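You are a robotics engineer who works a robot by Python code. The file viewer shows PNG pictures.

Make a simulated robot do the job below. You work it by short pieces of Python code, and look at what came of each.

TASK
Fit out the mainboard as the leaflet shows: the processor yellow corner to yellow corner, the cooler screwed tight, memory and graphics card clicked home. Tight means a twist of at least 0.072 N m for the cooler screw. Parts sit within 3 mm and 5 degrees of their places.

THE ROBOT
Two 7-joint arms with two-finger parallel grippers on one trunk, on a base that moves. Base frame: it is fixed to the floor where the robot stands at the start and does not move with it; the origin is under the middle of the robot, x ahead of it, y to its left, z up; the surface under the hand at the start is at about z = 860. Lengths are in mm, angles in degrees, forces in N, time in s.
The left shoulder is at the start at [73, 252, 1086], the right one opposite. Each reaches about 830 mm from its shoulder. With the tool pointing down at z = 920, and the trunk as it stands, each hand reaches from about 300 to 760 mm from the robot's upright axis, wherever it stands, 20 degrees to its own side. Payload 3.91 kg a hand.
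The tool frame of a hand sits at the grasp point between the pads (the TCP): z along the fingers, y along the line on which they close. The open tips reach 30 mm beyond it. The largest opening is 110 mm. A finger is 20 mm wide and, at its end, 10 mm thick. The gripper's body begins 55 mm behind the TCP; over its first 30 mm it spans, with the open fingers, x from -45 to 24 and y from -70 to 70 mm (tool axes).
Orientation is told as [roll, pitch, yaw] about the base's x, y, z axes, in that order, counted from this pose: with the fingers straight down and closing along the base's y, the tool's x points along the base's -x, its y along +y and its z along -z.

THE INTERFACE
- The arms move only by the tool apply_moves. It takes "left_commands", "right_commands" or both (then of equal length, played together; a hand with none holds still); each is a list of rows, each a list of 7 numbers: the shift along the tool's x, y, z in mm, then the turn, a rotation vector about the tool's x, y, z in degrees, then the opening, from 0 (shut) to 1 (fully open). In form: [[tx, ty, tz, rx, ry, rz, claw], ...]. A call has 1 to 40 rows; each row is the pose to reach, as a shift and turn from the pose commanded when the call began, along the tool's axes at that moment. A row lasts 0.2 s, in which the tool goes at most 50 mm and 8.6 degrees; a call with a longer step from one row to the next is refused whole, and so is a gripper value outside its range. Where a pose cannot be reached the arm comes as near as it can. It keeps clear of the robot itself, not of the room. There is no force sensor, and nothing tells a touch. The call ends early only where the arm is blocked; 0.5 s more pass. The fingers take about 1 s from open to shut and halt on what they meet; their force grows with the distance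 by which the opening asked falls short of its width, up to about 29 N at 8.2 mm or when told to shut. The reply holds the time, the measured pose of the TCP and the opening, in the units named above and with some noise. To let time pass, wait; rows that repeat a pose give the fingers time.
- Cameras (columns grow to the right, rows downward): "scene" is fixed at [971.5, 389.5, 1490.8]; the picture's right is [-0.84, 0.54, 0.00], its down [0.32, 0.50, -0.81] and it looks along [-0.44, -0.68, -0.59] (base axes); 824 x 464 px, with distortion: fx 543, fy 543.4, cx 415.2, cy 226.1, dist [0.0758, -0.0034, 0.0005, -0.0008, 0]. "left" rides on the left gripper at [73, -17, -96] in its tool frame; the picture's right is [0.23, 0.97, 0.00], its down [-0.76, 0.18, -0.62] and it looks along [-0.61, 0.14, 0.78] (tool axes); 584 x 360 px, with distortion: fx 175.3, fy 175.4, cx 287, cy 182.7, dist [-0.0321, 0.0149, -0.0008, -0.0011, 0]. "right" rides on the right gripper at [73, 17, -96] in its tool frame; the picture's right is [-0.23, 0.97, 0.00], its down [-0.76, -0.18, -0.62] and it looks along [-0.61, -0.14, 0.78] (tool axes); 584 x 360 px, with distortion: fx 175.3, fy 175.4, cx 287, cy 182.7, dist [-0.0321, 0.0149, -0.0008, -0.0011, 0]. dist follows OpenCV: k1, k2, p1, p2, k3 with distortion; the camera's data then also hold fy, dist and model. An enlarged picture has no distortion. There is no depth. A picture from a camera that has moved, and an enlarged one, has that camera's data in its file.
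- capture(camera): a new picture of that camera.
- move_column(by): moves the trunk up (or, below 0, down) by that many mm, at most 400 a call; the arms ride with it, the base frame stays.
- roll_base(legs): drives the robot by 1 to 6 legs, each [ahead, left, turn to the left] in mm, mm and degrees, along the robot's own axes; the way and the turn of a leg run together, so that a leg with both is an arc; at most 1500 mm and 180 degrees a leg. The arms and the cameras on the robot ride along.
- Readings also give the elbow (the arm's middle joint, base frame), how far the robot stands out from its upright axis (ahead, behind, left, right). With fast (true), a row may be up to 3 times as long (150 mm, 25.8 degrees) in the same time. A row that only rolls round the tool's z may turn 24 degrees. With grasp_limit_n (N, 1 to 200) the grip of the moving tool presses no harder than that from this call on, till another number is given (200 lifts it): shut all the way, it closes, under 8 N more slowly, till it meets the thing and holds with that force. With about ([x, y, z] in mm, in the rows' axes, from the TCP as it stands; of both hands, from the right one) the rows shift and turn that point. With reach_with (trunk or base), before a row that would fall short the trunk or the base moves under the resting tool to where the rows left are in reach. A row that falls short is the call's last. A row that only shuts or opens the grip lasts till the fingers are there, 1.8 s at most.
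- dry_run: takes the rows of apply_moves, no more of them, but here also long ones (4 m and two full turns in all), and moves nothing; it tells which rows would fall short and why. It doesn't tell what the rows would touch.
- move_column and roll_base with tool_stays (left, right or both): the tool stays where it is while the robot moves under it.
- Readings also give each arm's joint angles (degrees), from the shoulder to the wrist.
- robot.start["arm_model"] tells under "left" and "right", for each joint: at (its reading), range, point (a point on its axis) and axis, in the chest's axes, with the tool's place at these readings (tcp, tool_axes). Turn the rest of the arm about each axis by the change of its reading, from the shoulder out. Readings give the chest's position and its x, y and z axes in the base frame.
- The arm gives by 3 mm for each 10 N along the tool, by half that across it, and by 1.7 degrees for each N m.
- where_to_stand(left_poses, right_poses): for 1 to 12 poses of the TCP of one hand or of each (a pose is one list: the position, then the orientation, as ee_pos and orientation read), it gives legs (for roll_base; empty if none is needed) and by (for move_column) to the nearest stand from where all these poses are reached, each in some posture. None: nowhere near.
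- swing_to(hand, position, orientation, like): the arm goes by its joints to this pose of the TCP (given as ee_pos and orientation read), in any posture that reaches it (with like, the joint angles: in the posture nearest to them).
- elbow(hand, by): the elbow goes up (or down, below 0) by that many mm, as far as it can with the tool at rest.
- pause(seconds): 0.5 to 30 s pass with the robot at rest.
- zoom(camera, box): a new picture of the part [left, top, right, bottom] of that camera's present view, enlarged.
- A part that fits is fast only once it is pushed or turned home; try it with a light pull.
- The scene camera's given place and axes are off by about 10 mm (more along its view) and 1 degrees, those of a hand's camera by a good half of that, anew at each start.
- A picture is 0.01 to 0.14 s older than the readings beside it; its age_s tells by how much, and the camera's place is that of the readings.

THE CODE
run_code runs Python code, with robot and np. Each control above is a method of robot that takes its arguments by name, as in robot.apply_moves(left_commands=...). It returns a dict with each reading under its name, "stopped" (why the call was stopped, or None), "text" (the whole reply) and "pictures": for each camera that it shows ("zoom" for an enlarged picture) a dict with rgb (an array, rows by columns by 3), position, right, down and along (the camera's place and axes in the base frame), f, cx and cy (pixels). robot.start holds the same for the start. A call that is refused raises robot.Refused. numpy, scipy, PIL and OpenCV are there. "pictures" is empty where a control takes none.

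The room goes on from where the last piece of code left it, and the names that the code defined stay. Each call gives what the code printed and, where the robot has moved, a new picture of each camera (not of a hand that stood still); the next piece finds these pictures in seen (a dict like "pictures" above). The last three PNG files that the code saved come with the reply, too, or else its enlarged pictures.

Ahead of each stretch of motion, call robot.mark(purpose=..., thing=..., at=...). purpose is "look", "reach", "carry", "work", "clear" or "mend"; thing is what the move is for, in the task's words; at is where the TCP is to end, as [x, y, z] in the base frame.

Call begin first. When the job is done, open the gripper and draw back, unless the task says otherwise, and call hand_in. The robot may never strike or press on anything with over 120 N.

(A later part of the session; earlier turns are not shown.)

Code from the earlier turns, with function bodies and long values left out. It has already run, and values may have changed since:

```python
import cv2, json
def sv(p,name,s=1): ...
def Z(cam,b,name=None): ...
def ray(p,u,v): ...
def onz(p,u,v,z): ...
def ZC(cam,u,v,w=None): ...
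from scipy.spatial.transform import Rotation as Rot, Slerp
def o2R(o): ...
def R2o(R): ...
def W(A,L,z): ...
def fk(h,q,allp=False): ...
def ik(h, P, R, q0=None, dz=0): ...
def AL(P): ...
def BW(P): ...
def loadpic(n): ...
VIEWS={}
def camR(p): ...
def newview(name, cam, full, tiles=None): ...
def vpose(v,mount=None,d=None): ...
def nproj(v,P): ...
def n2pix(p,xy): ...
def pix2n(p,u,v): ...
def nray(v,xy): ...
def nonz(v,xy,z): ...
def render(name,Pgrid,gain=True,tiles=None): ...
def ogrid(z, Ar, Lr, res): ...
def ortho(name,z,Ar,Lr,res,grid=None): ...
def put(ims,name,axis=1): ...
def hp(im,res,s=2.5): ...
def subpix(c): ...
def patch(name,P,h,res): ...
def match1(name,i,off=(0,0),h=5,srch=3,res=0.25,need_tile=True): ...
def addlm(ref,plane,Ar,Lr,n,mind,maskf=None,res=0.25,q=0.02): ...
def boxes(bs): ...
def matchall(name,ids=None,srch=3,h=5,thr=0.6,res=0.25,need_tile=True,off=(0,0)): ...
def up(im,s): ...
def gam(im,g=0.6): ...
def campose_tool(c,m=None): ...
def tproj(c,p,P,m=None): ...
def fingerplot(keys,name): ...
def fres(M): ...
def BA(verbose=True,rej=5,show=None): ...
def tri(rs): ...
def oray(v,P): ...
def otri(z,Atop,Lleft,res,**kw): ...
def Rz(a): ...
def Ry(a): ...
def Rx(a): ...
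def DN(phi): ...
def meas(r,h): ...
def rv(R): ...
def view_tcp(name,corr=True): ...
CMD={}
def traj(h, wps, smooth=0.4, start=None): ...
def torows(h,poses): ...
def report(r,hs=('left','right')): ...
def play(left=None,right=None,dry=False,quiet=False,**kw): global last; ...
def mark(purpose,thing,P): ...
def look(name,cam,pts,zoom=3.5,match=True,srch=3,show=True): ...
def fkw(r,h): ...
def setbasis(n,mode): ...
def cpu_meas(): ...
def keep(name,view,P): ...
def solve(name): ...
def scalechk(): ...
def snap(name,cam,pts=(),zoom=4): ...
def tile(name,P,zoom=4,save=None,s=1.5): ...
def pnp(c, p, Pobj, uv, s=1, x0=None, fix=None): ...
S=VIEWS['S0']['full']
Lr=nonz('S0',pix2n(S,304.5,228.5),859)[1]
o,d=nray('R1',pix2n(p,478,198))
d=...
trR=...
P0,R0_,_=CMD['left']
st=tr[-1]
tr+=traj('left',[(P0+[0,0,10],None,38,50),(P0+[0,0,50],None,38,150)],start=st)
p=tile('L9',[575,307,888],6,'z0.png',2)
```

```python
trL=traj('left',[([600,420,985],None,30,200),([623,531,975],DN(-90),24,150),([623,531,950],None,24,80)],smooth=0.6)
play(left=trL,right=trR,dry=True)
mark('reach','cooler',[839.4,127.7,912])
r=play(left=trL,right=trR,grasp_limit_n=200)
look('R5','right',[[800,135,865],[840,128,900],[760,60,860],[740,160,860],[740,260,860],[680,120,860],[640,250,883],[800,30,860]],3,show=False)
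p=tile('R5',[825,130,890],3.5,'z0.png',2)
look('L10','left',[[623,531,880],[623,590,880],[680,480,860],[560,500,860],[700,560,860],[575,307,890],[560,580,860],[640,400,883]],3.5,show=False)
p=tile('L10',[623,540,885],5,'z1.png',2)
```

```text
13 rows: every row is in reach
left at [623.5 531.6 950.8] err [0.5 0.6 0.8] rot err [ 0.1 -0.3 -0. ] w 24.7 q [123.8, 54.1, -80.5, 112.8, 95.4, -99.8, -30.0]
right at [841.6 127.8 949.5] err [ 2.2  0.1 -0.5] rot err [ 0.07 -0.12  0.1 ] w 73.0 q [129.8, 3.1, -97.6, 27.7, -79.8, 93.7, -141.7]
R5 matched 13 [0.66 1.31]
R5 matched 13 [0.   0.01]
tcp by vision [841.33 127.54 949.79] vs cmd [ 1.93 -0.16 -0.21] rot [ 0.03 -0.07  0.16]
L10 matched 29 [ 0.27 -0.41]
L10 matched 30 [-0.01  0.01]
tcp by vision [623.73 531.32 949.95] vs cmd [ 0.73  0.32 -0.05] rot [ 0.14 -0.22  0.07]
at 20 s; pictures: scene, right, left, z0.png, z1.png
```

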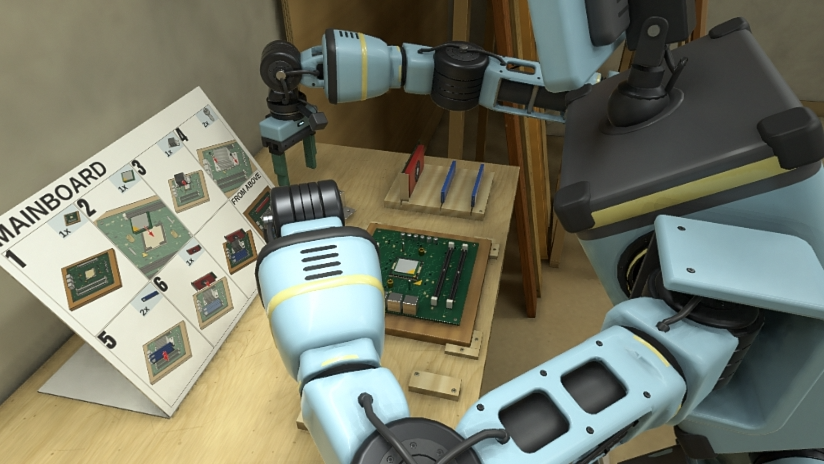

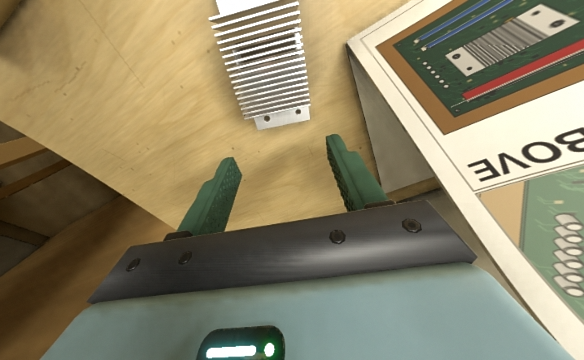

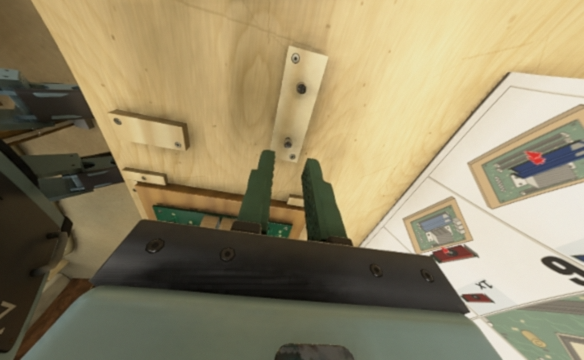

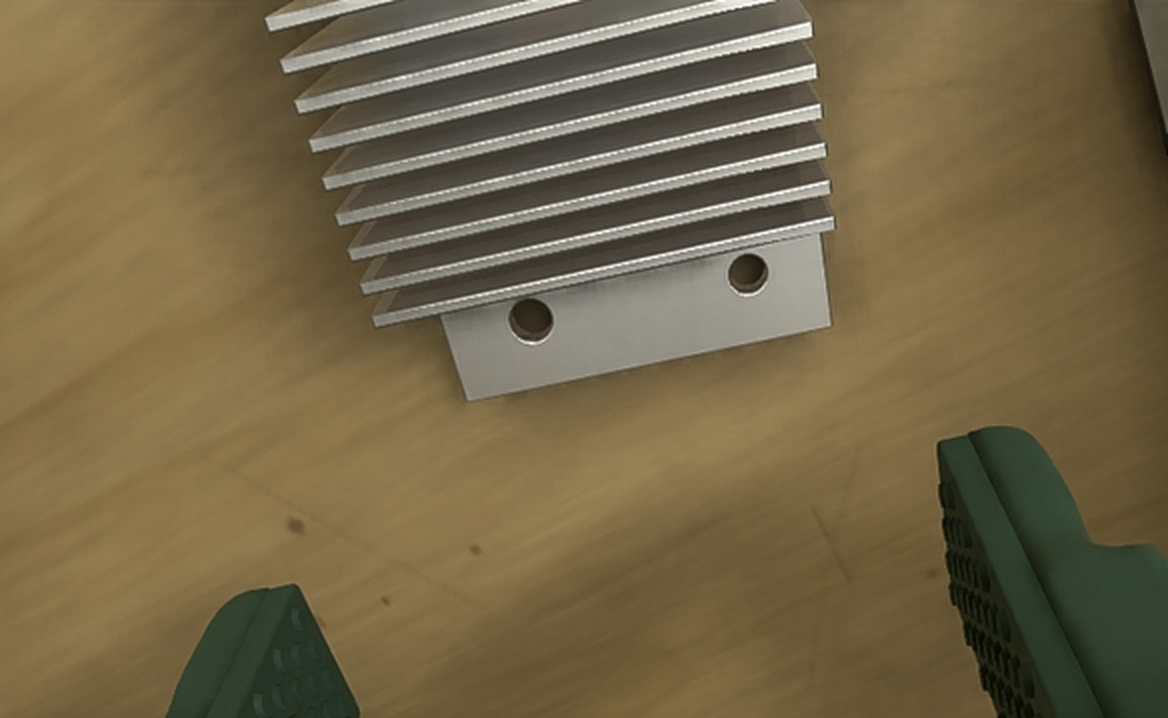

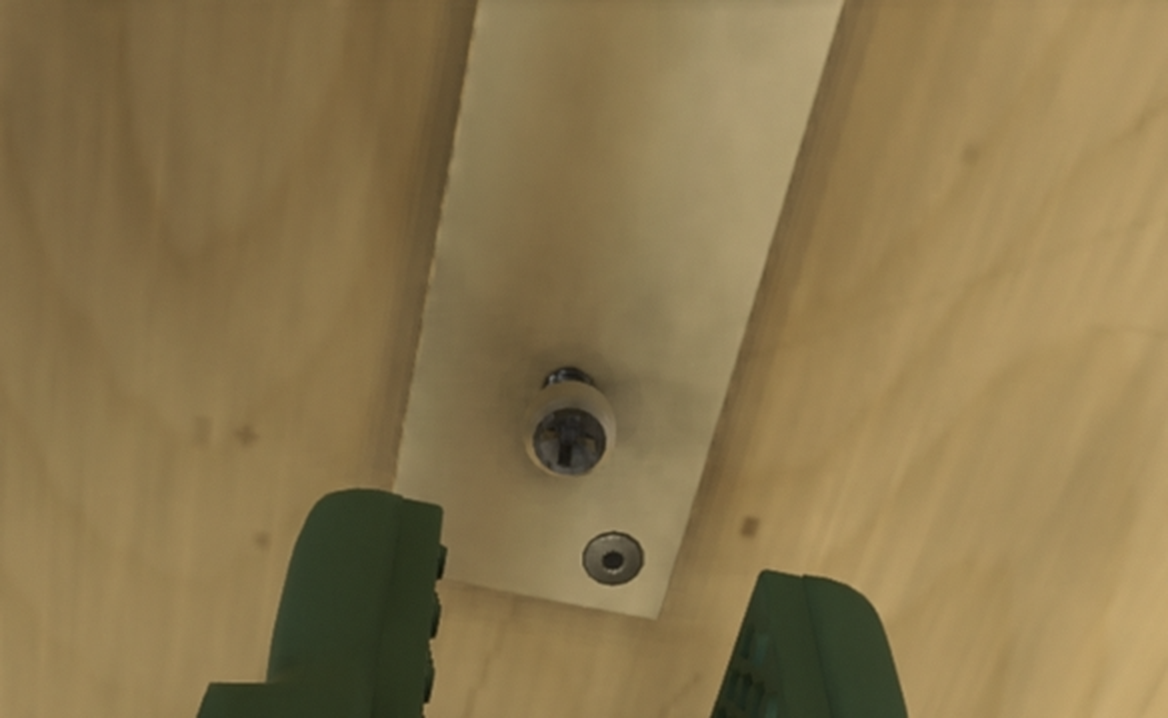

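```python
for P in ([760,140,900],[730,150,865],[780,140,900]): tile('R5',P,3)
put([ortho('R5',865.3,(700,900),(60,220),0.3,20),ortho('R5',901.4,(700,900),(60,220),0.3,20)],'z0.png')
snap('S1','scene',[[760,140,880]],5); sv(VIEWS['S1']['tiles'][-1],'z1.png')
Z('scene',[340,130,520,350],'z2.png')
```

```text
at 20 s; pictures: z0.png, z1.png, z2.png
```

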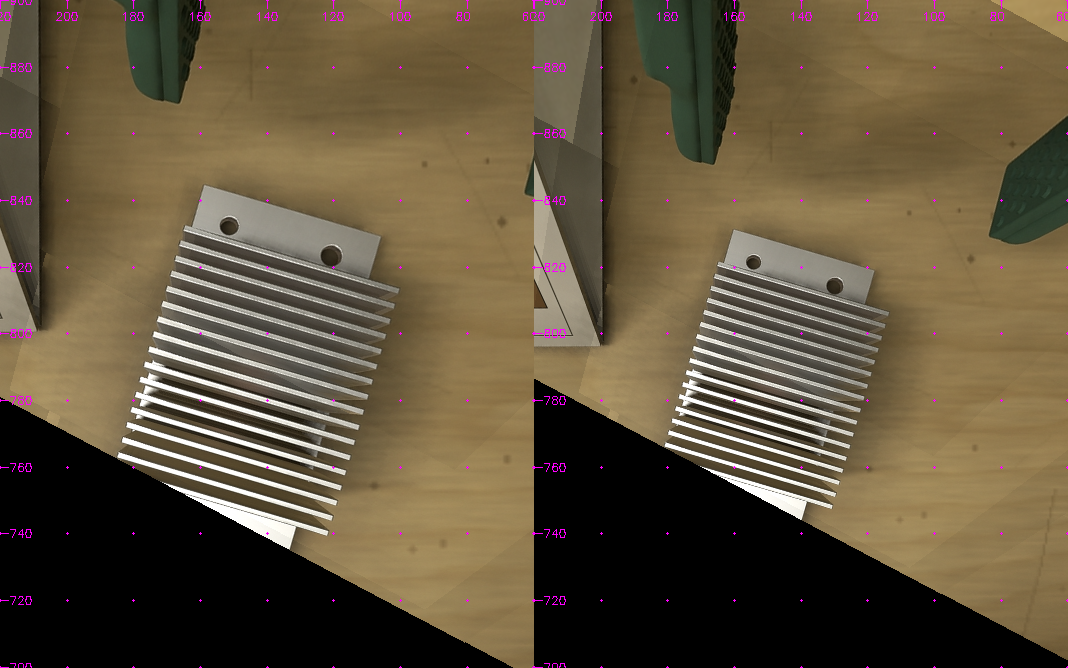

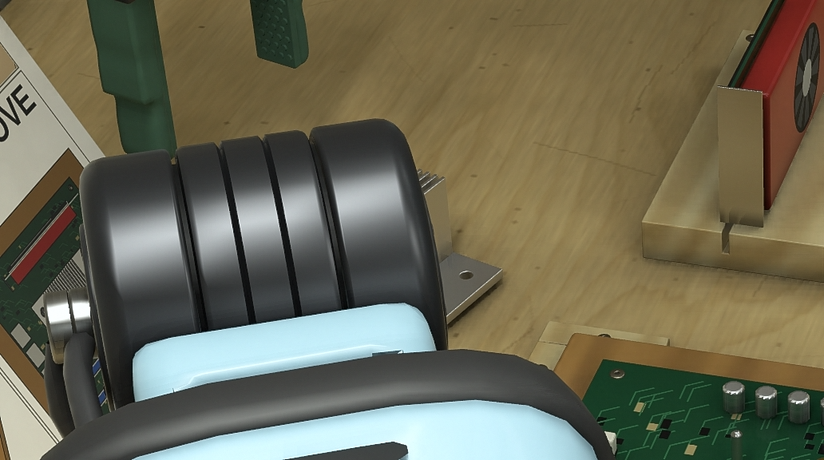

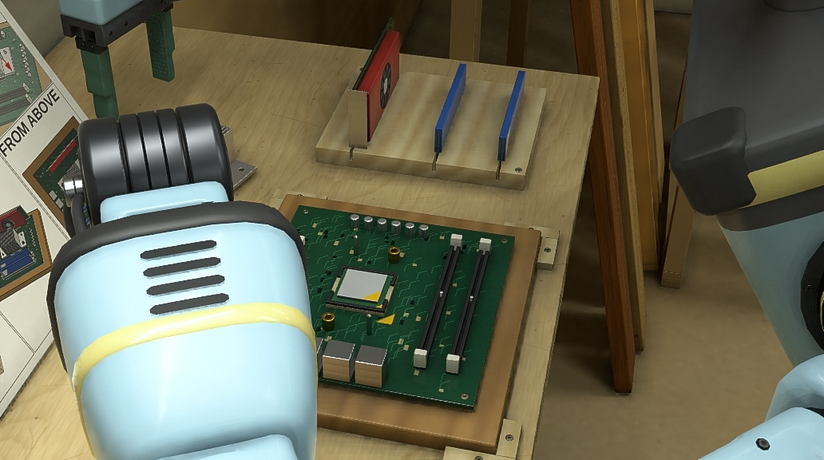

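```python
mark('reach','cooler',[784.2,147.7,912])
tr=traj('right',[([782.8,147.8,950],DN(-16.5),68,120),([782.8,147.8,948],None,None,20),([782.8,147.8,912],None,None,80)],smooth=0.4)
r=play(right=tr)
look('R6','right',[[784,148,900],[745,160,865],[720,60,860],[740,260,860],[700,130,860],[800,40,860],[690,220,870]],3,show=False)
p=tile('R6',[765,153,885],2.5,'z0.png',2)
```

```text
right at [783.4 150.1 912.4] err [0.6 2.3 0.4] rot err [-0.03 -0.1  -0.1 ] w 69.0 q [128.8, 16.0, -97.9, 61.4, -81.2, 88.1, -119.4]
R6 matched 15 [-0.96  1.5 ]
R6 matched 15 [-0.    0.03]
tcp by vision [784.02 149.11 912.8 ] vs cmd [1.22 1.31 0.8 ] rot [ 0.02 -0.15 -0.05]
at 22 s; pictures: scene, right, z0.png
```

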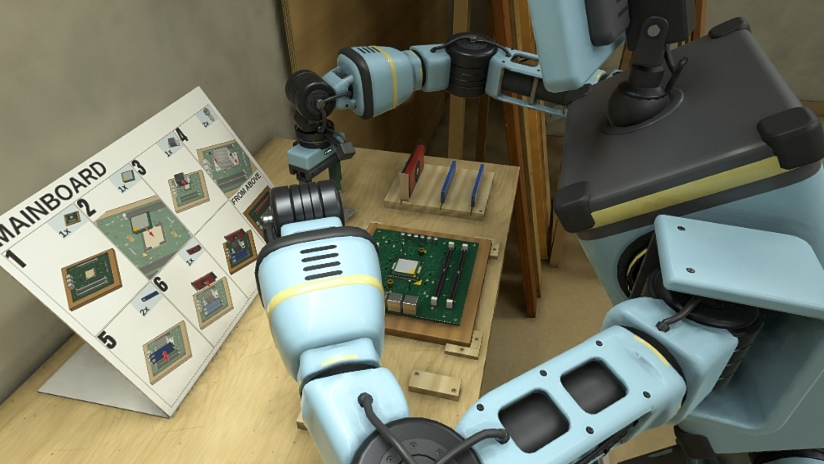

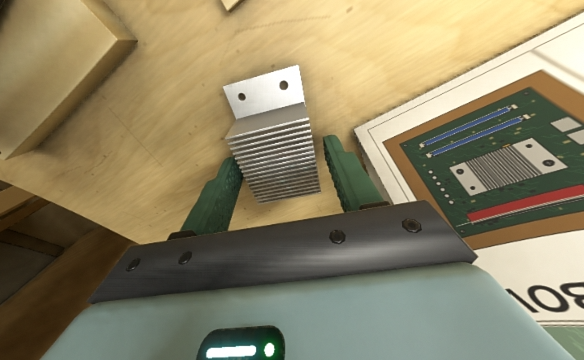

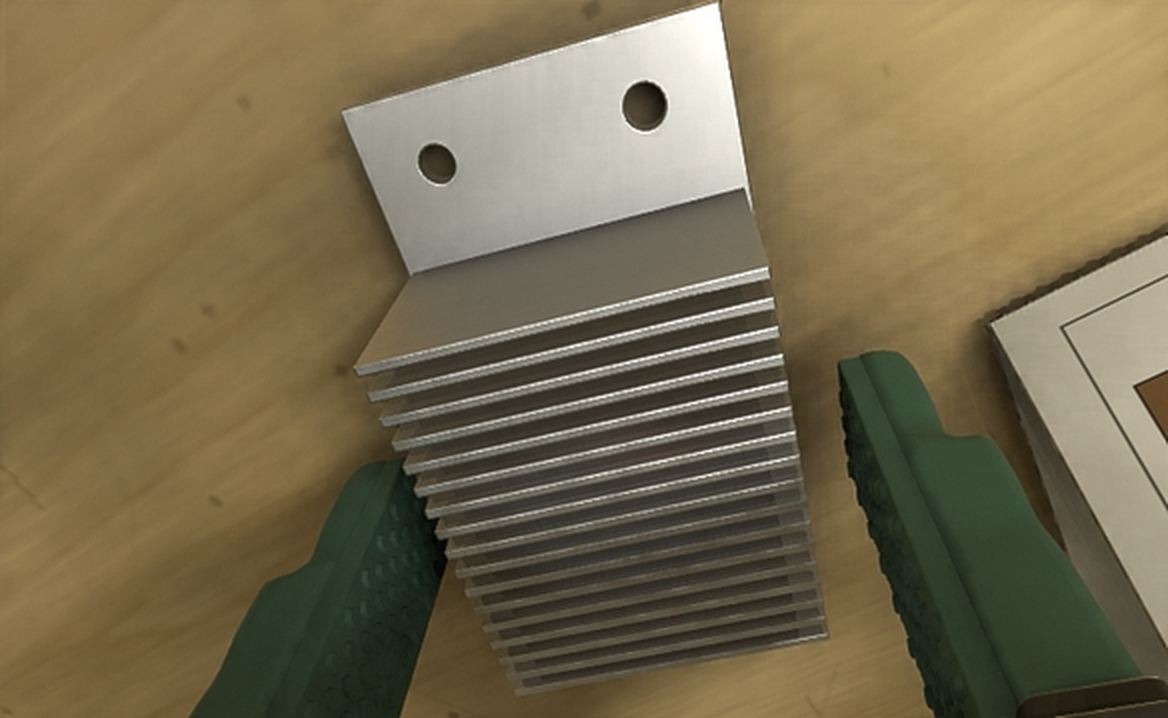

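```python
P0,R0_,_=CMD['right']
r=play(right=[(P0+[0,-1,0],R0_,62),(P0+[0,-1,0],R0_,0)])
look('R7','right',[[784,148,900],[745,160,865],[720,60,860],[740,260,860],[700,130,860],[800,40,860],[690,220,870]],3,show=False)
p=tile('R7',[740,160,865],5)
put([ortho('R7',865.3,(715,775),(125,200),0.1,10)],'z0.png')
def ortho_multi(names,z,c,h,res,grid=5): return np.concatenate([ortho(n,z,(c[0]-h,c[0]+h),(c[1]-h,c[1]+h),res,grid) for n in names],1)
for P in ([558,352,901],[593,262,901]): tile('S1',P,8)
put([ortho_multi(['S0','R1','R4','L9','L1'],901,c,7,0.05) for c in ((558.5,351.7),(592.5,261.7))],'z1.png',0)
put([ortho_multi(['S0','R1','R4','L9','L1'],892.5,c,7,0.05) for c in ((590.5,351.7),(560.5,261.7))],'z2.png',0)
```

```text
right at [783.6 148.7 912.9] err [0.8 1.9 0.9] rot err [-0.03 -0.1  -0.1 ] w 53.6 q [128.8, 16.1, -97.9, 61.4, -81.2, 88.2, -119.5]
R7 matched 15 [-0.8   0.53]
R7 matched 15 [ 0.01 -0.02]
tcp by vision [784.18 148.2  912.89] vs cmd [1.38 1.4  0.89] rot [-0.01 -0.12 -0.07]
at 23 s; pictures: scene, right, z0.png, z1.png, z2.png
```

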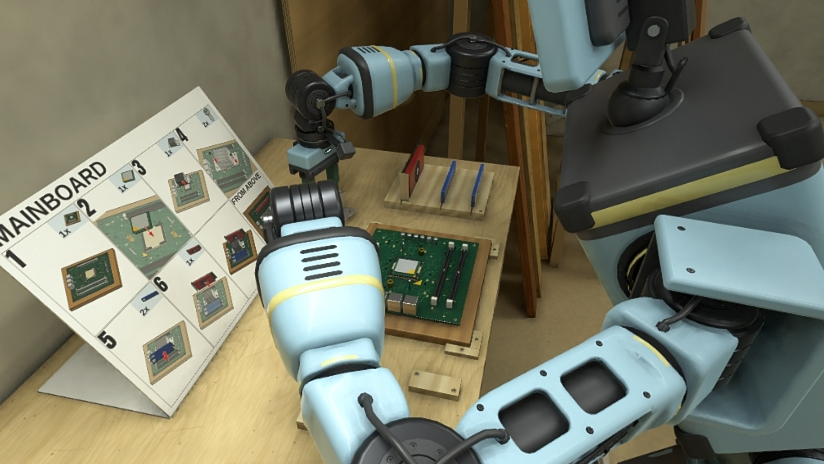

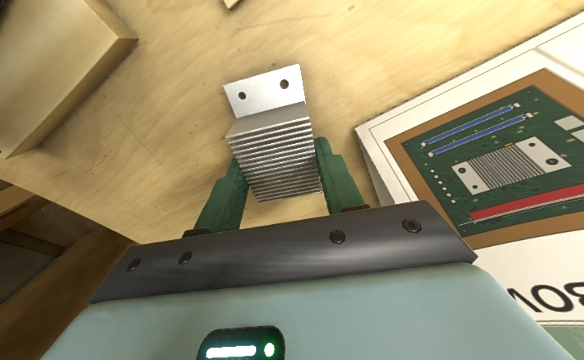

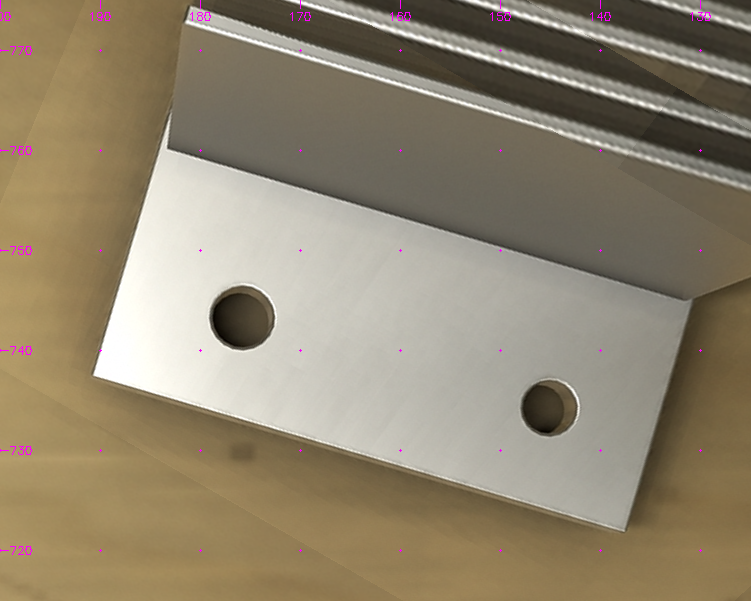

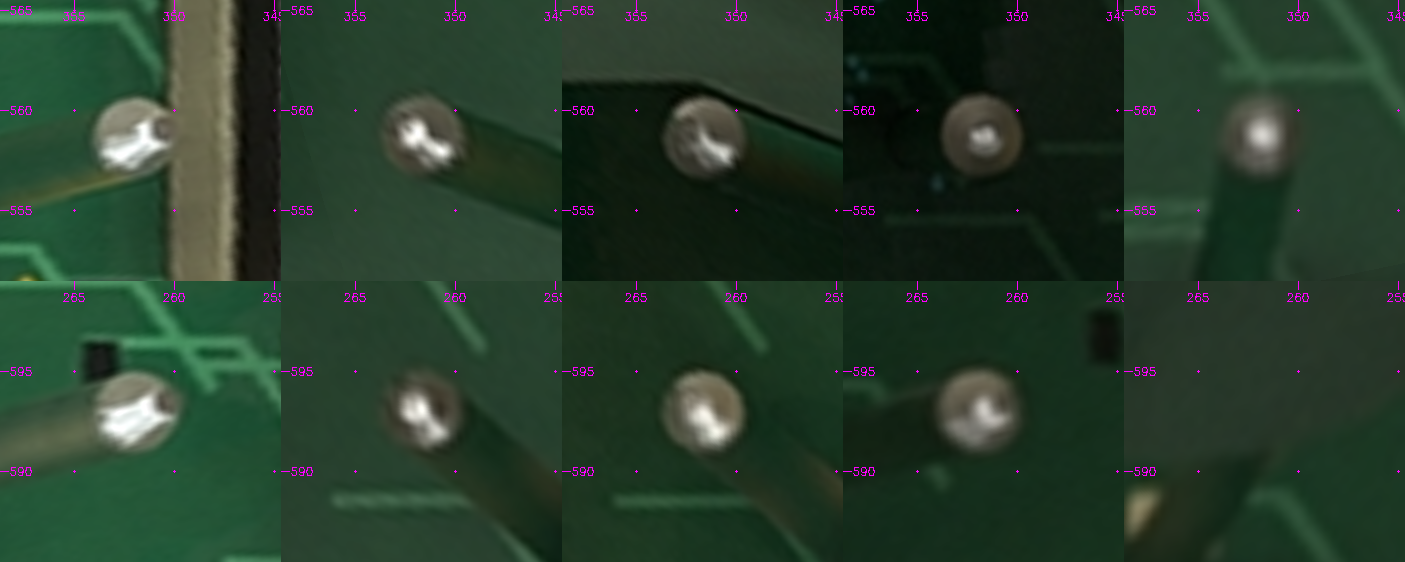

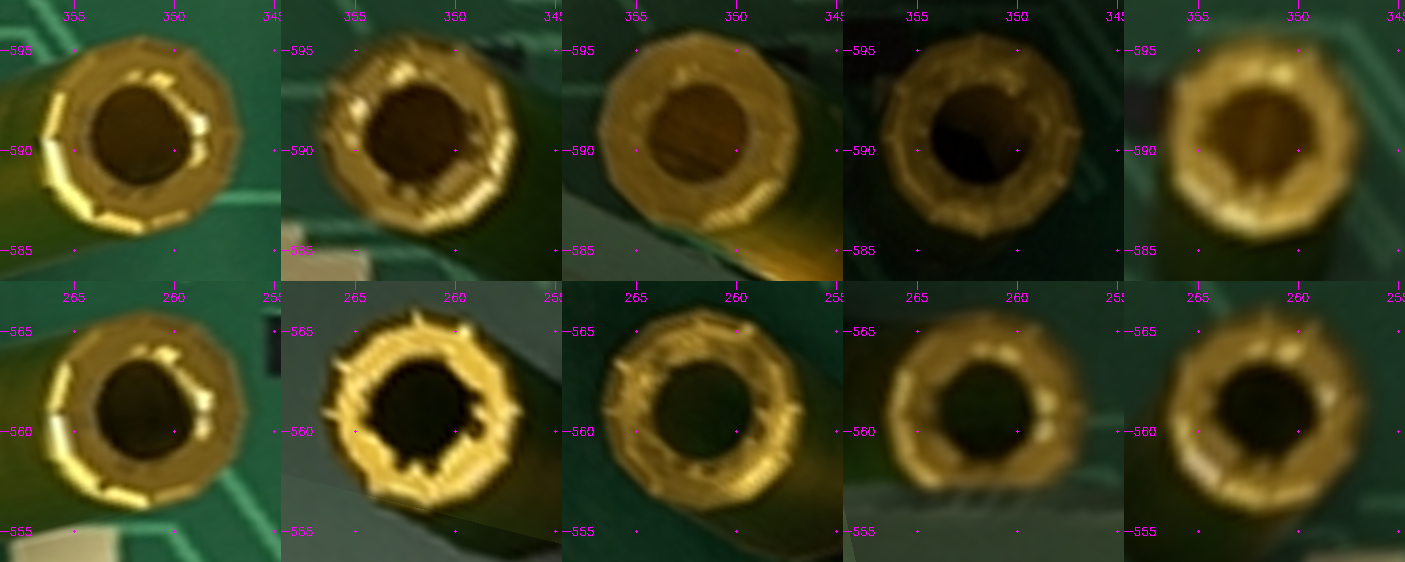

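```python
P7,R7=view_tcp('R7')
HL=R7.T@(np.array([743.3,175.8,865.3])-P7); HS=R7.T@(np.array([734.3,145.0,865.3])-P7); print(HL,HS)
SO1=np.array([590.8,351.85]); SO2=np.array([561.0,261.65]); PIN1=np.array([558.7,351.85]); PIN2=np.array([593.0,261.85])
ang=np.degrees(np.arctan2(*(DN(-90)@(HL-HS))[[1,0]])); print(ang)
Rc=DN(-90+0.13-ang); Pc=np.r_[(SO1+PIN1)/2,896.4]-Rc@(HL+HS)/2; print(Pc)
tr=traj('right',[([783,147,960],None,0,100),([750,170,1000],DN(-28),0,180),([590,295,1000],DN(-88),0,200,38),(Pc+[-0.7,-0.7,35],Rc,0,120),(Pc+[-0.7,-0.7,15.5],None,0,50)],smooth=0.6)
play(right=tr,dry=True)
mark('carry','cooler',Pc)
r=play(right=tr)
look('R8','right',[[575,352,900],[630,320,883],[520,330,883],[520,385,883],[630,385,883],[575,400,883]],3.5,show=False)
p=tile('R8',[575,352,905],5,'z0.png',2)
P8,R8=view_tcp('R8'); print('holes',(P8+R8@HL).round(2),(P8+R8@HS).round(2),'targets',SO1,PIN1)
```

```text
[47.15220719 14.77038106 47.49842563] [ 46.99724974 -17.31724458  47.48203637]
0.2766904194455728
[575.90290555 304.77216554 943.890231  ]
18 rows: every row is in reach
right at [574.2 304.4 959.2] err [-1.   0.3 -0.2] rot err [-0.   -0.3   0.25] w 53.6 q [142.3, 8.3, -99.2, 99.4, -70.7, 81.2, -2.7]
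R8 matched 28 [-0.68 -0.38]
R8 matched 29 [-0.03  0.01]
tcp by vision [574.66 304.63 958.61] vs cmd [-0.54  0.56 -0.78] rot [-0.03 -0.38  0.2 ]
holes [589.7  351.78 911.19] [557.62 351.59 910.99] targets [590.8  351.85] [558.7  351.85]
at 27 s; pictures: scene, right, z0.png
```

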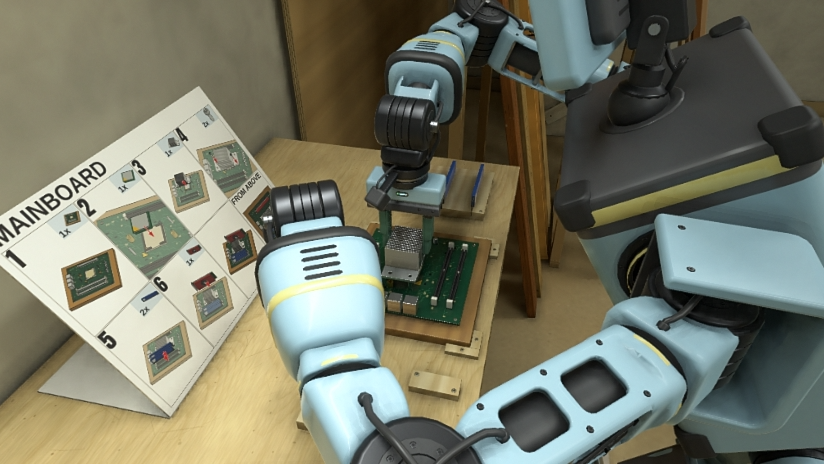

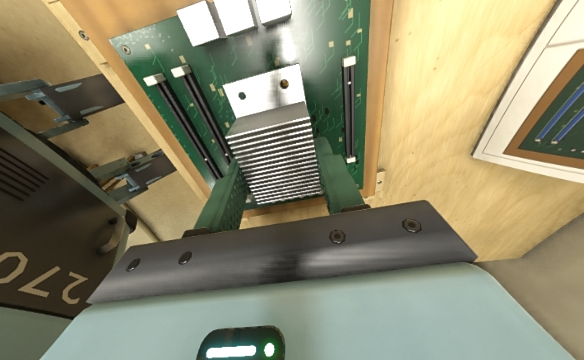

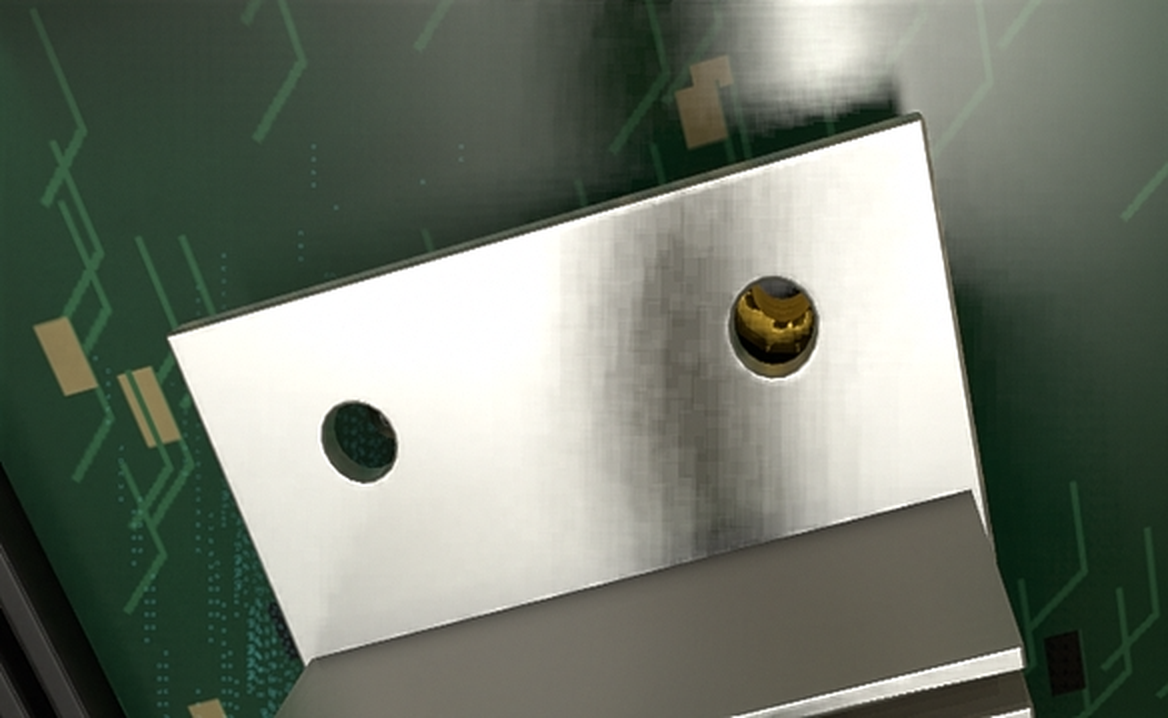

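```python
snap('S2','scene',[[575,345,910],[575,290,930]],8)
put([ortho(n,911.1,(540,610),(325,372),0.1,5) for n in ('S2','R8')],'z0.png')
put([ortho(n,947.2,(540,610),(268,345),0.12,5) for n in ('S2','R8')],'z1.png')
```

```text
at 27 s; pictures: z0.png, z1.png
```

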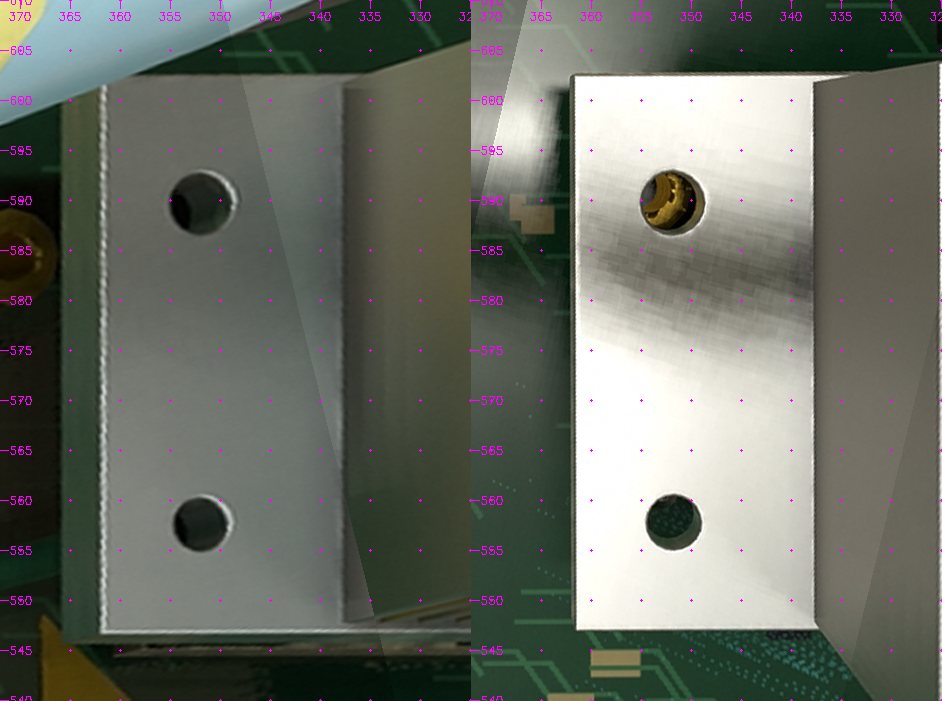

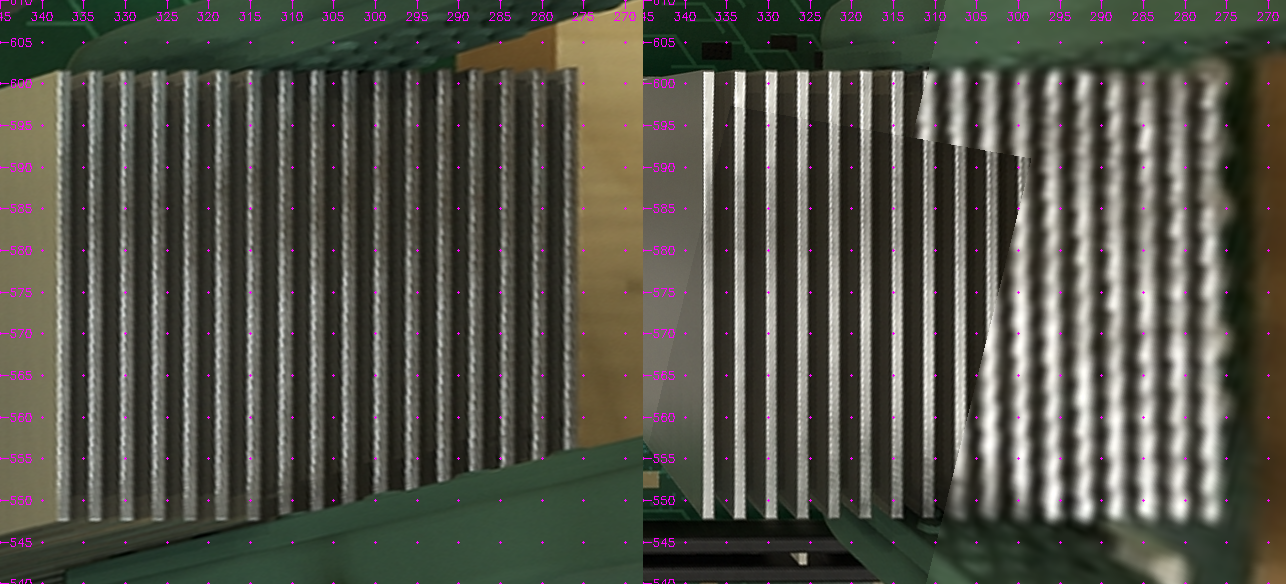

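```python
P0=CMD['right'][0]; Rc2=Rot.from_rotvec(np.radians([0,0.25,-0.05])).as_matrix()@CMD['right'][1]
r=play(right=traj('right',[(P0+[1.2,0.1,-3],Rc2,0,15),(P0+[1.2,0.1,-15.5],None,0,15)],smooth=0.4))
look('R9','right',[[575,352,897],[630,320,883],[520,330,883],[520,385,883],[630,385,883],[575,400,883]],3.5,show=False)
p=tile('R9',[575,352,897],5,'z0.png',2)
P8,R8=view_tcp('R9'); print('holes',(P8+R8@HL).round(2),(P8+R8@HS).round(2),'targets',SO1,PIN1)
snap('S3','scene',[[575,345,897]],8); sv(VIEWS['S3']['tiles'][-1],'z1.png')
```

```text
right at [576.  304.5 944.7] err [-0.4  0.3  0.8] rot err [-0.5   0.05 -0.1 ] w 53.5 q [142.3, 7.9, -101.0, 99.1, -70.5, 79.8, -3.0]
R9 matched 24 [-0.57 -0.35]
R9 matched 24 [-0. -0.]
tcp by vision [576.38 304.76 944.87] vs cmd [-0.02  0.59  0.98] rot [-0.43  0.04 -0.1 ]
holes [591.16 351.48 896.94] [559.07 351.49 897.12] targets [590.8  351.85] [558.7  351.85]
at 29 s; pictures: scene, right, z0.png, z1.png
```

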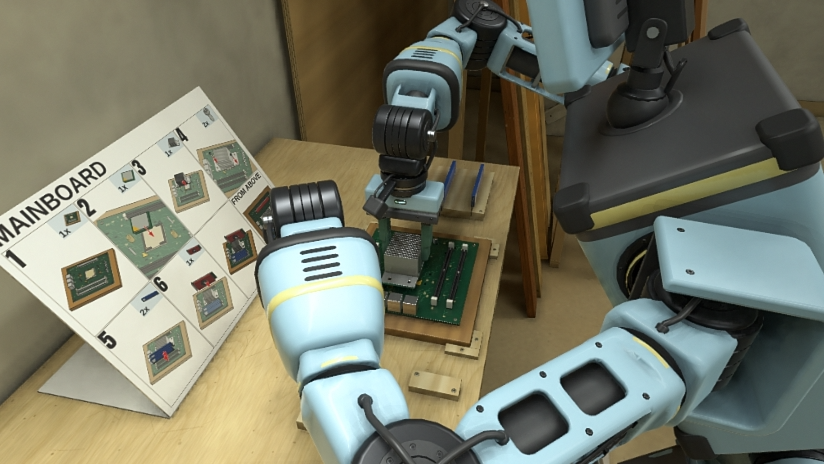

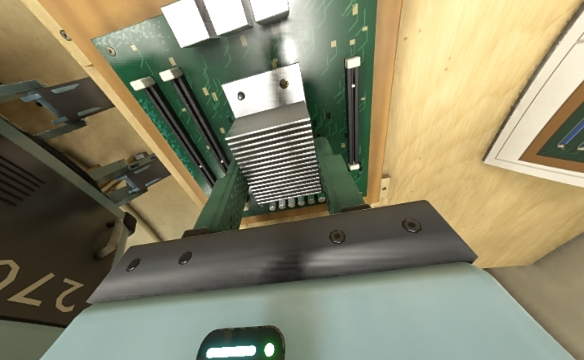

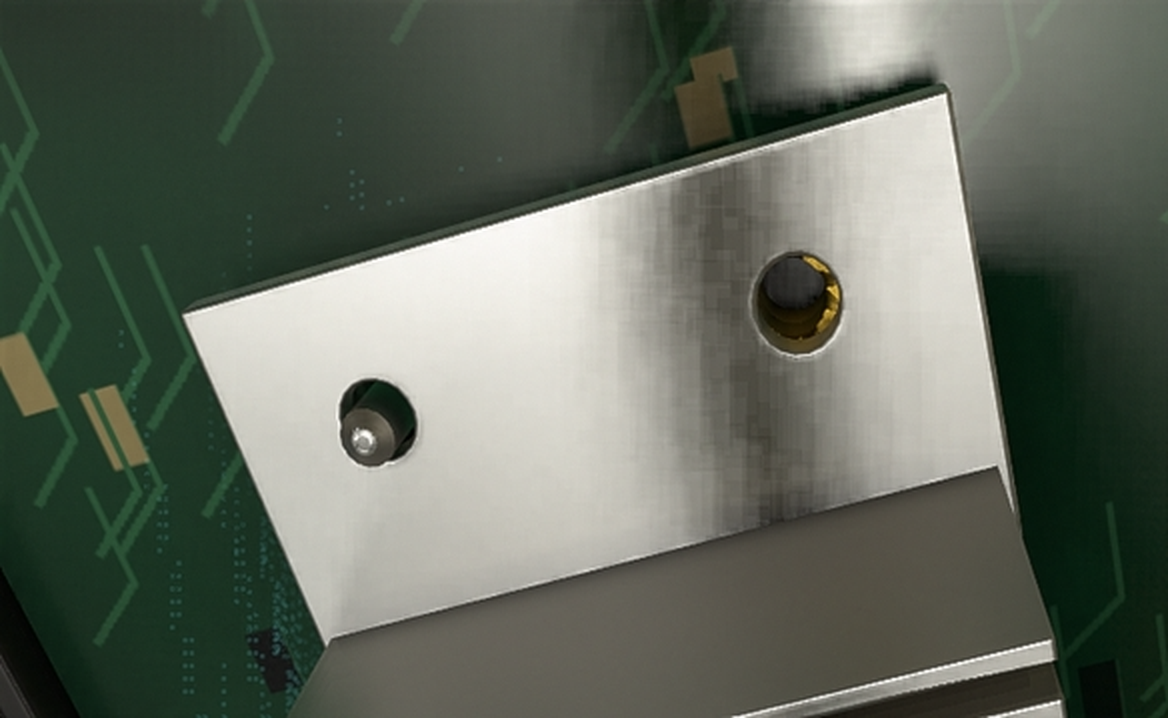

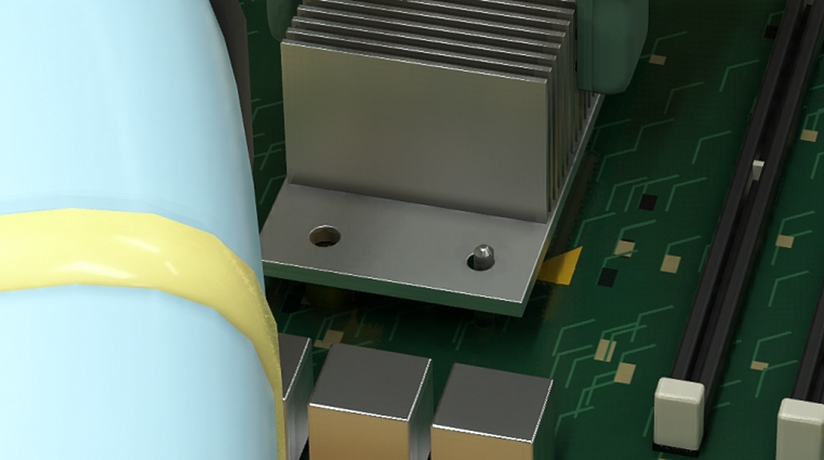

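```python
for P in ([623,531,884],[623,581,884]): tile('L10',P,9)
put([ortho_multi(['S0','R1','L1','L10'],885.5,c,9,0.05) for c in ((623.5,531),(623.5,581))],'z0.png',0)
def sideview(name,c,zr,h,res,grid=2):
    # vertical plane through c that faces the camera
    o=vpose(name)[0]; d=np.array([c[0]-o[0],c[1]-o[1],0.]); d/=np.linalg.norm(d); rt=np.array([d[1],-d[0],0])
    u=np.arange(-h,h+res/2,res); z=np.arange(zr[1],zr[0]-res/2,-res)
    G=np.array([c[0],c[1],0.])+u[None,:,None]*rt+z[:,None,None]*np.array([0,0,1.])
    im=render(name,G)[0].copy()
    for zz in np.arange(np.ceil(zr[0]/grid)*grid,zr[1],grid):
        y=int(round((zr[1]-zz)/res)); cv2.line(im,(0,y),(6,y),(255,0,255),1); cv2.putText(im,'%g'%zz,(7,y+4),0,0.38,(255,0,255),1)
        for uu in np.arange(-np.floor(h/grid)*grid,h,grid): cv2.drawMarker(im,(int(round((uu+h)/res)),y),(255,0,255) if abs(uu)>1e-6 else (0,255,255),0,3,1)
    return im
put([sideview(n,(623.5,531),(866,894),10,0.05) for n in ('S0','R1')],'z1.png')
```

```text
at 29 s; pictures: z0.png, z1.png
```

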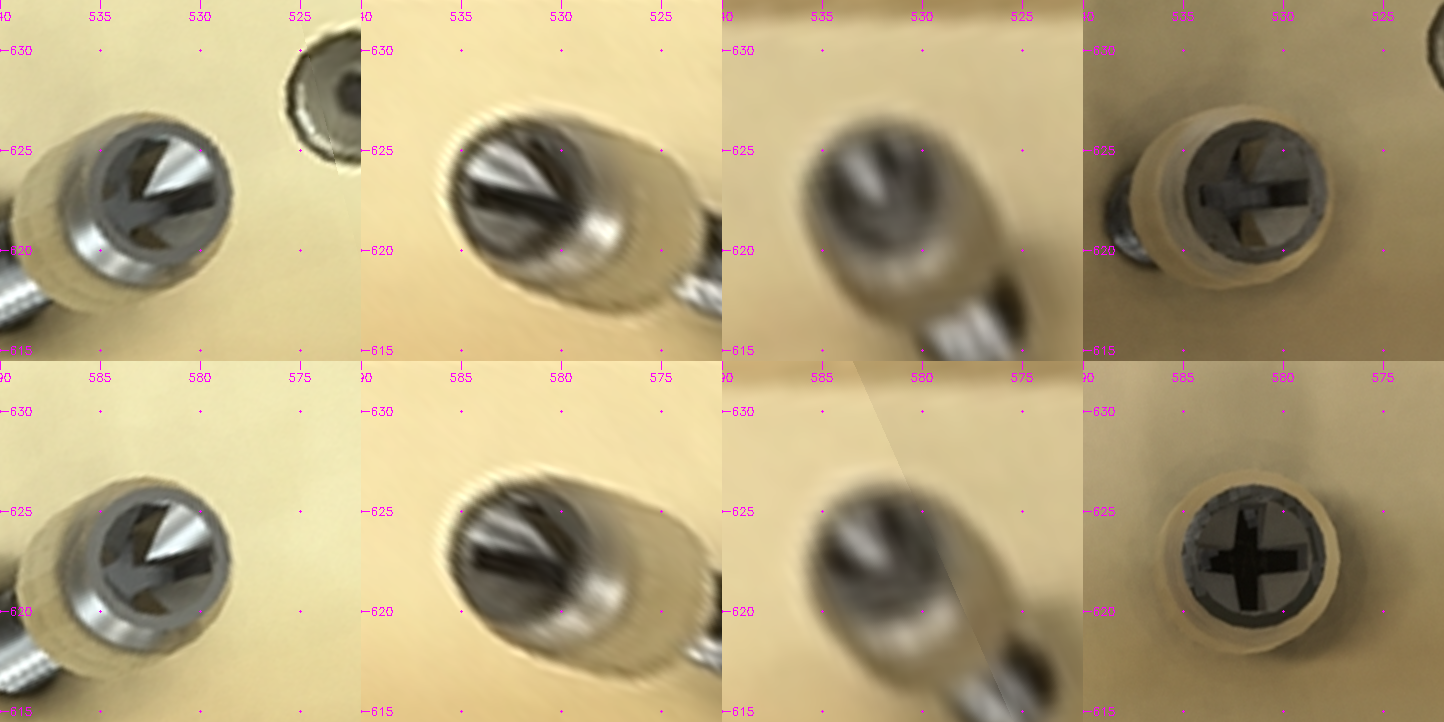

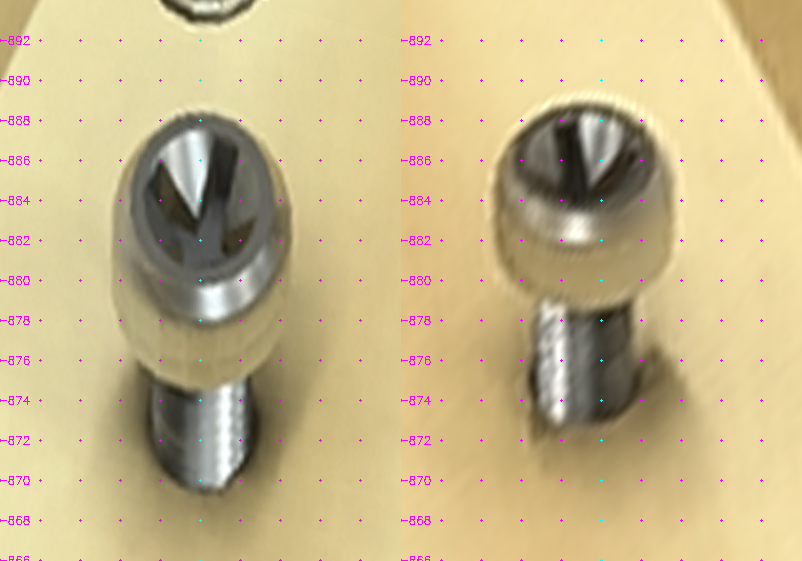

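```python
P0,R0_,_=CMD['right']; P1=P0+[-0.4,0.45,-1.2]
r=play(right=[(P0+[-0.4,0.45,-0.3],R0_,0),(P1,R0_,0),(P1,R0_,0)])
mark('clear','cooler',[560,130,1020])
tr=[(P1+[0,0,0.5],R0_,66)]
tr+=traj('right',[(P1+[0,0,55],None,70,140),([568,240,1020],DN(-65),70,200),([560,130,1020],DN(0),70,200)],smooth=0.6,start=tr[-1])
r=play(right=tr)
look('R10','right',[[575,262,897],[640,230,883],[500,240,883],[520,330,883],[630,330,883],[560,100,870],[660,120,860]],4,show=False)
p=tile('R10',[575,262,900],6,'z0.png',2)
snap('S4','scene',[[575,345,897],[575,290,930]],8)
put([ortho('S4',896.5,(540,610),(330,372),0.1,5),ortho('R10',896.5,(540,610),(242,284),0.1,5)],'z1.png')
```

```text
right at [575.9 304.6 944.7] err [-0.1 -0.1  2. ] rot err [-0.5   0.15 -0.1 ] w 53.6 q [142.3, 7.7, -101.0, 99.0, -70.6, 79.9, -2.9]
right at [ 559.5  130.7 1020.1] err [-0.5  0.7  0.1] rot err [ 0.1 -0.1 -0.4] w 69.3 q [140.5, 38.6, -85.2, 117.3, -69.5, 97.5, -99.8]
R10 matched 77 [ 0.3  -0.08]
R10 matched 83 [-0.02 -0.01]
tcp by vision [ 559.58  130.55 1019.97] vs cmd [-0.42  0.55 -0.03] rot [ 0.12 -0.14 -0.24]
at 33 s; pictures: scene, right, z0.png, z1.png
```

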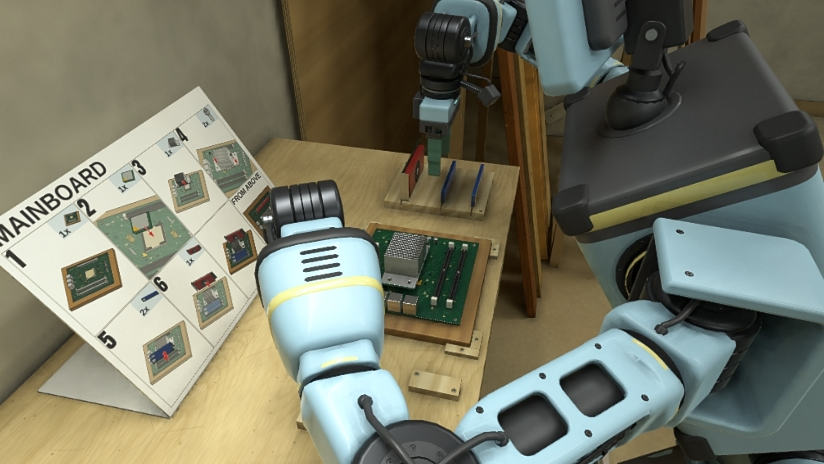

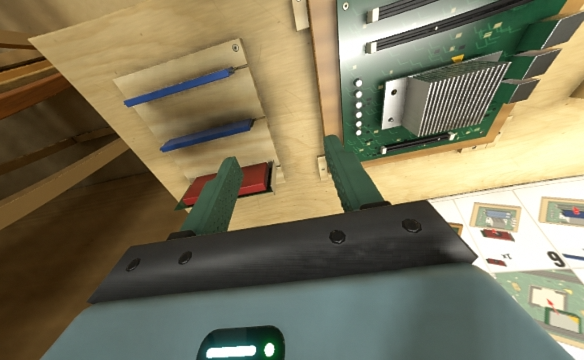

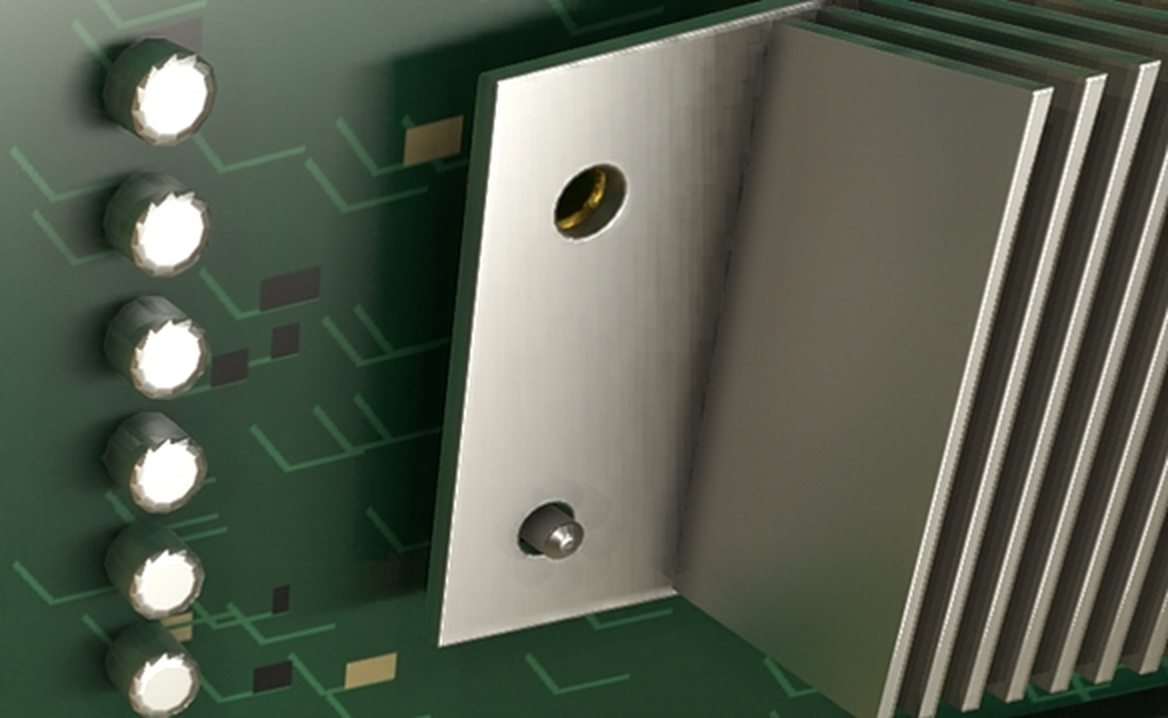

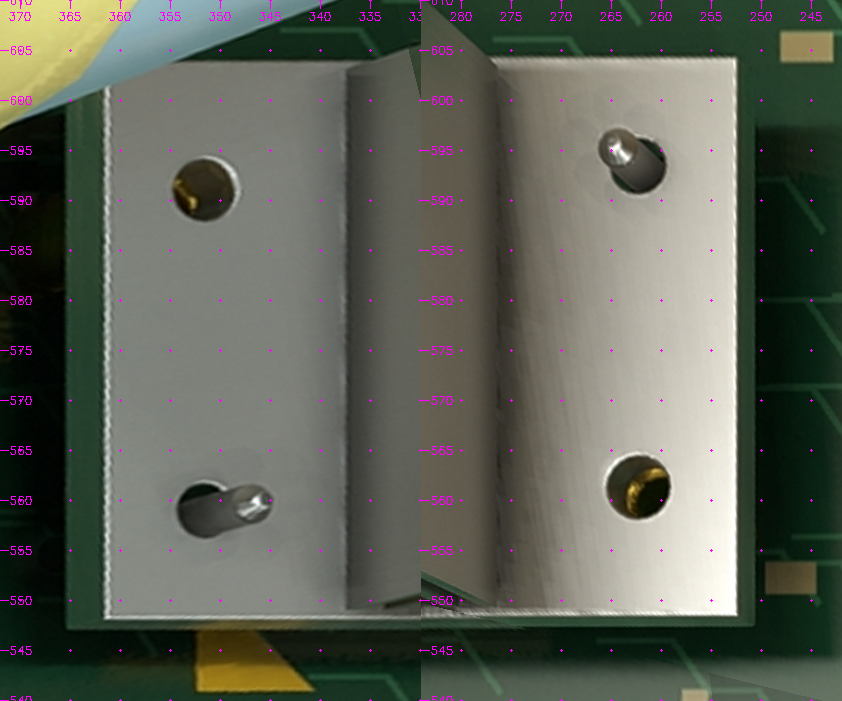

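```python
mark('reach','cooler screw',[622.9,531.7,910])
Rs=Rot.from_rotvec(np.radians([-0.12,0.25,0])).as_matrix()@DN(-90)
r=play(left=traj('left',[([622.2,531.4,920],Rs,18,90),([622.2,531.4,909.8],None,18,30)]))
look('L11','left',[[623,531,880],[623,590,880],[680,480,860],[560,500,860],[700,560,860],[560,580,860]],3.2,show=False)
p=tile('L11',[623,531,882],7,'z0.png',1.6)
```

```text
left at [622.6 533.1 910.6] err [0.4 1.7 0.8] rot err [ 0.02  0.15 -0.1 ] w 18.1 q [120.0, 54.9, -81.6, 113.8, 92.0, -96.7, -30.3]
L11 matched 19 [-0.19 -0.02]
L11 matched 19 [-0.01  0.  ]
tcp by vision [622.49 533.08 910.68] vs cmd [0.29 1.68 0.88] rot [0.04 0.06 0.01]
at 35 s; pictures: scene, left, z0.png
```

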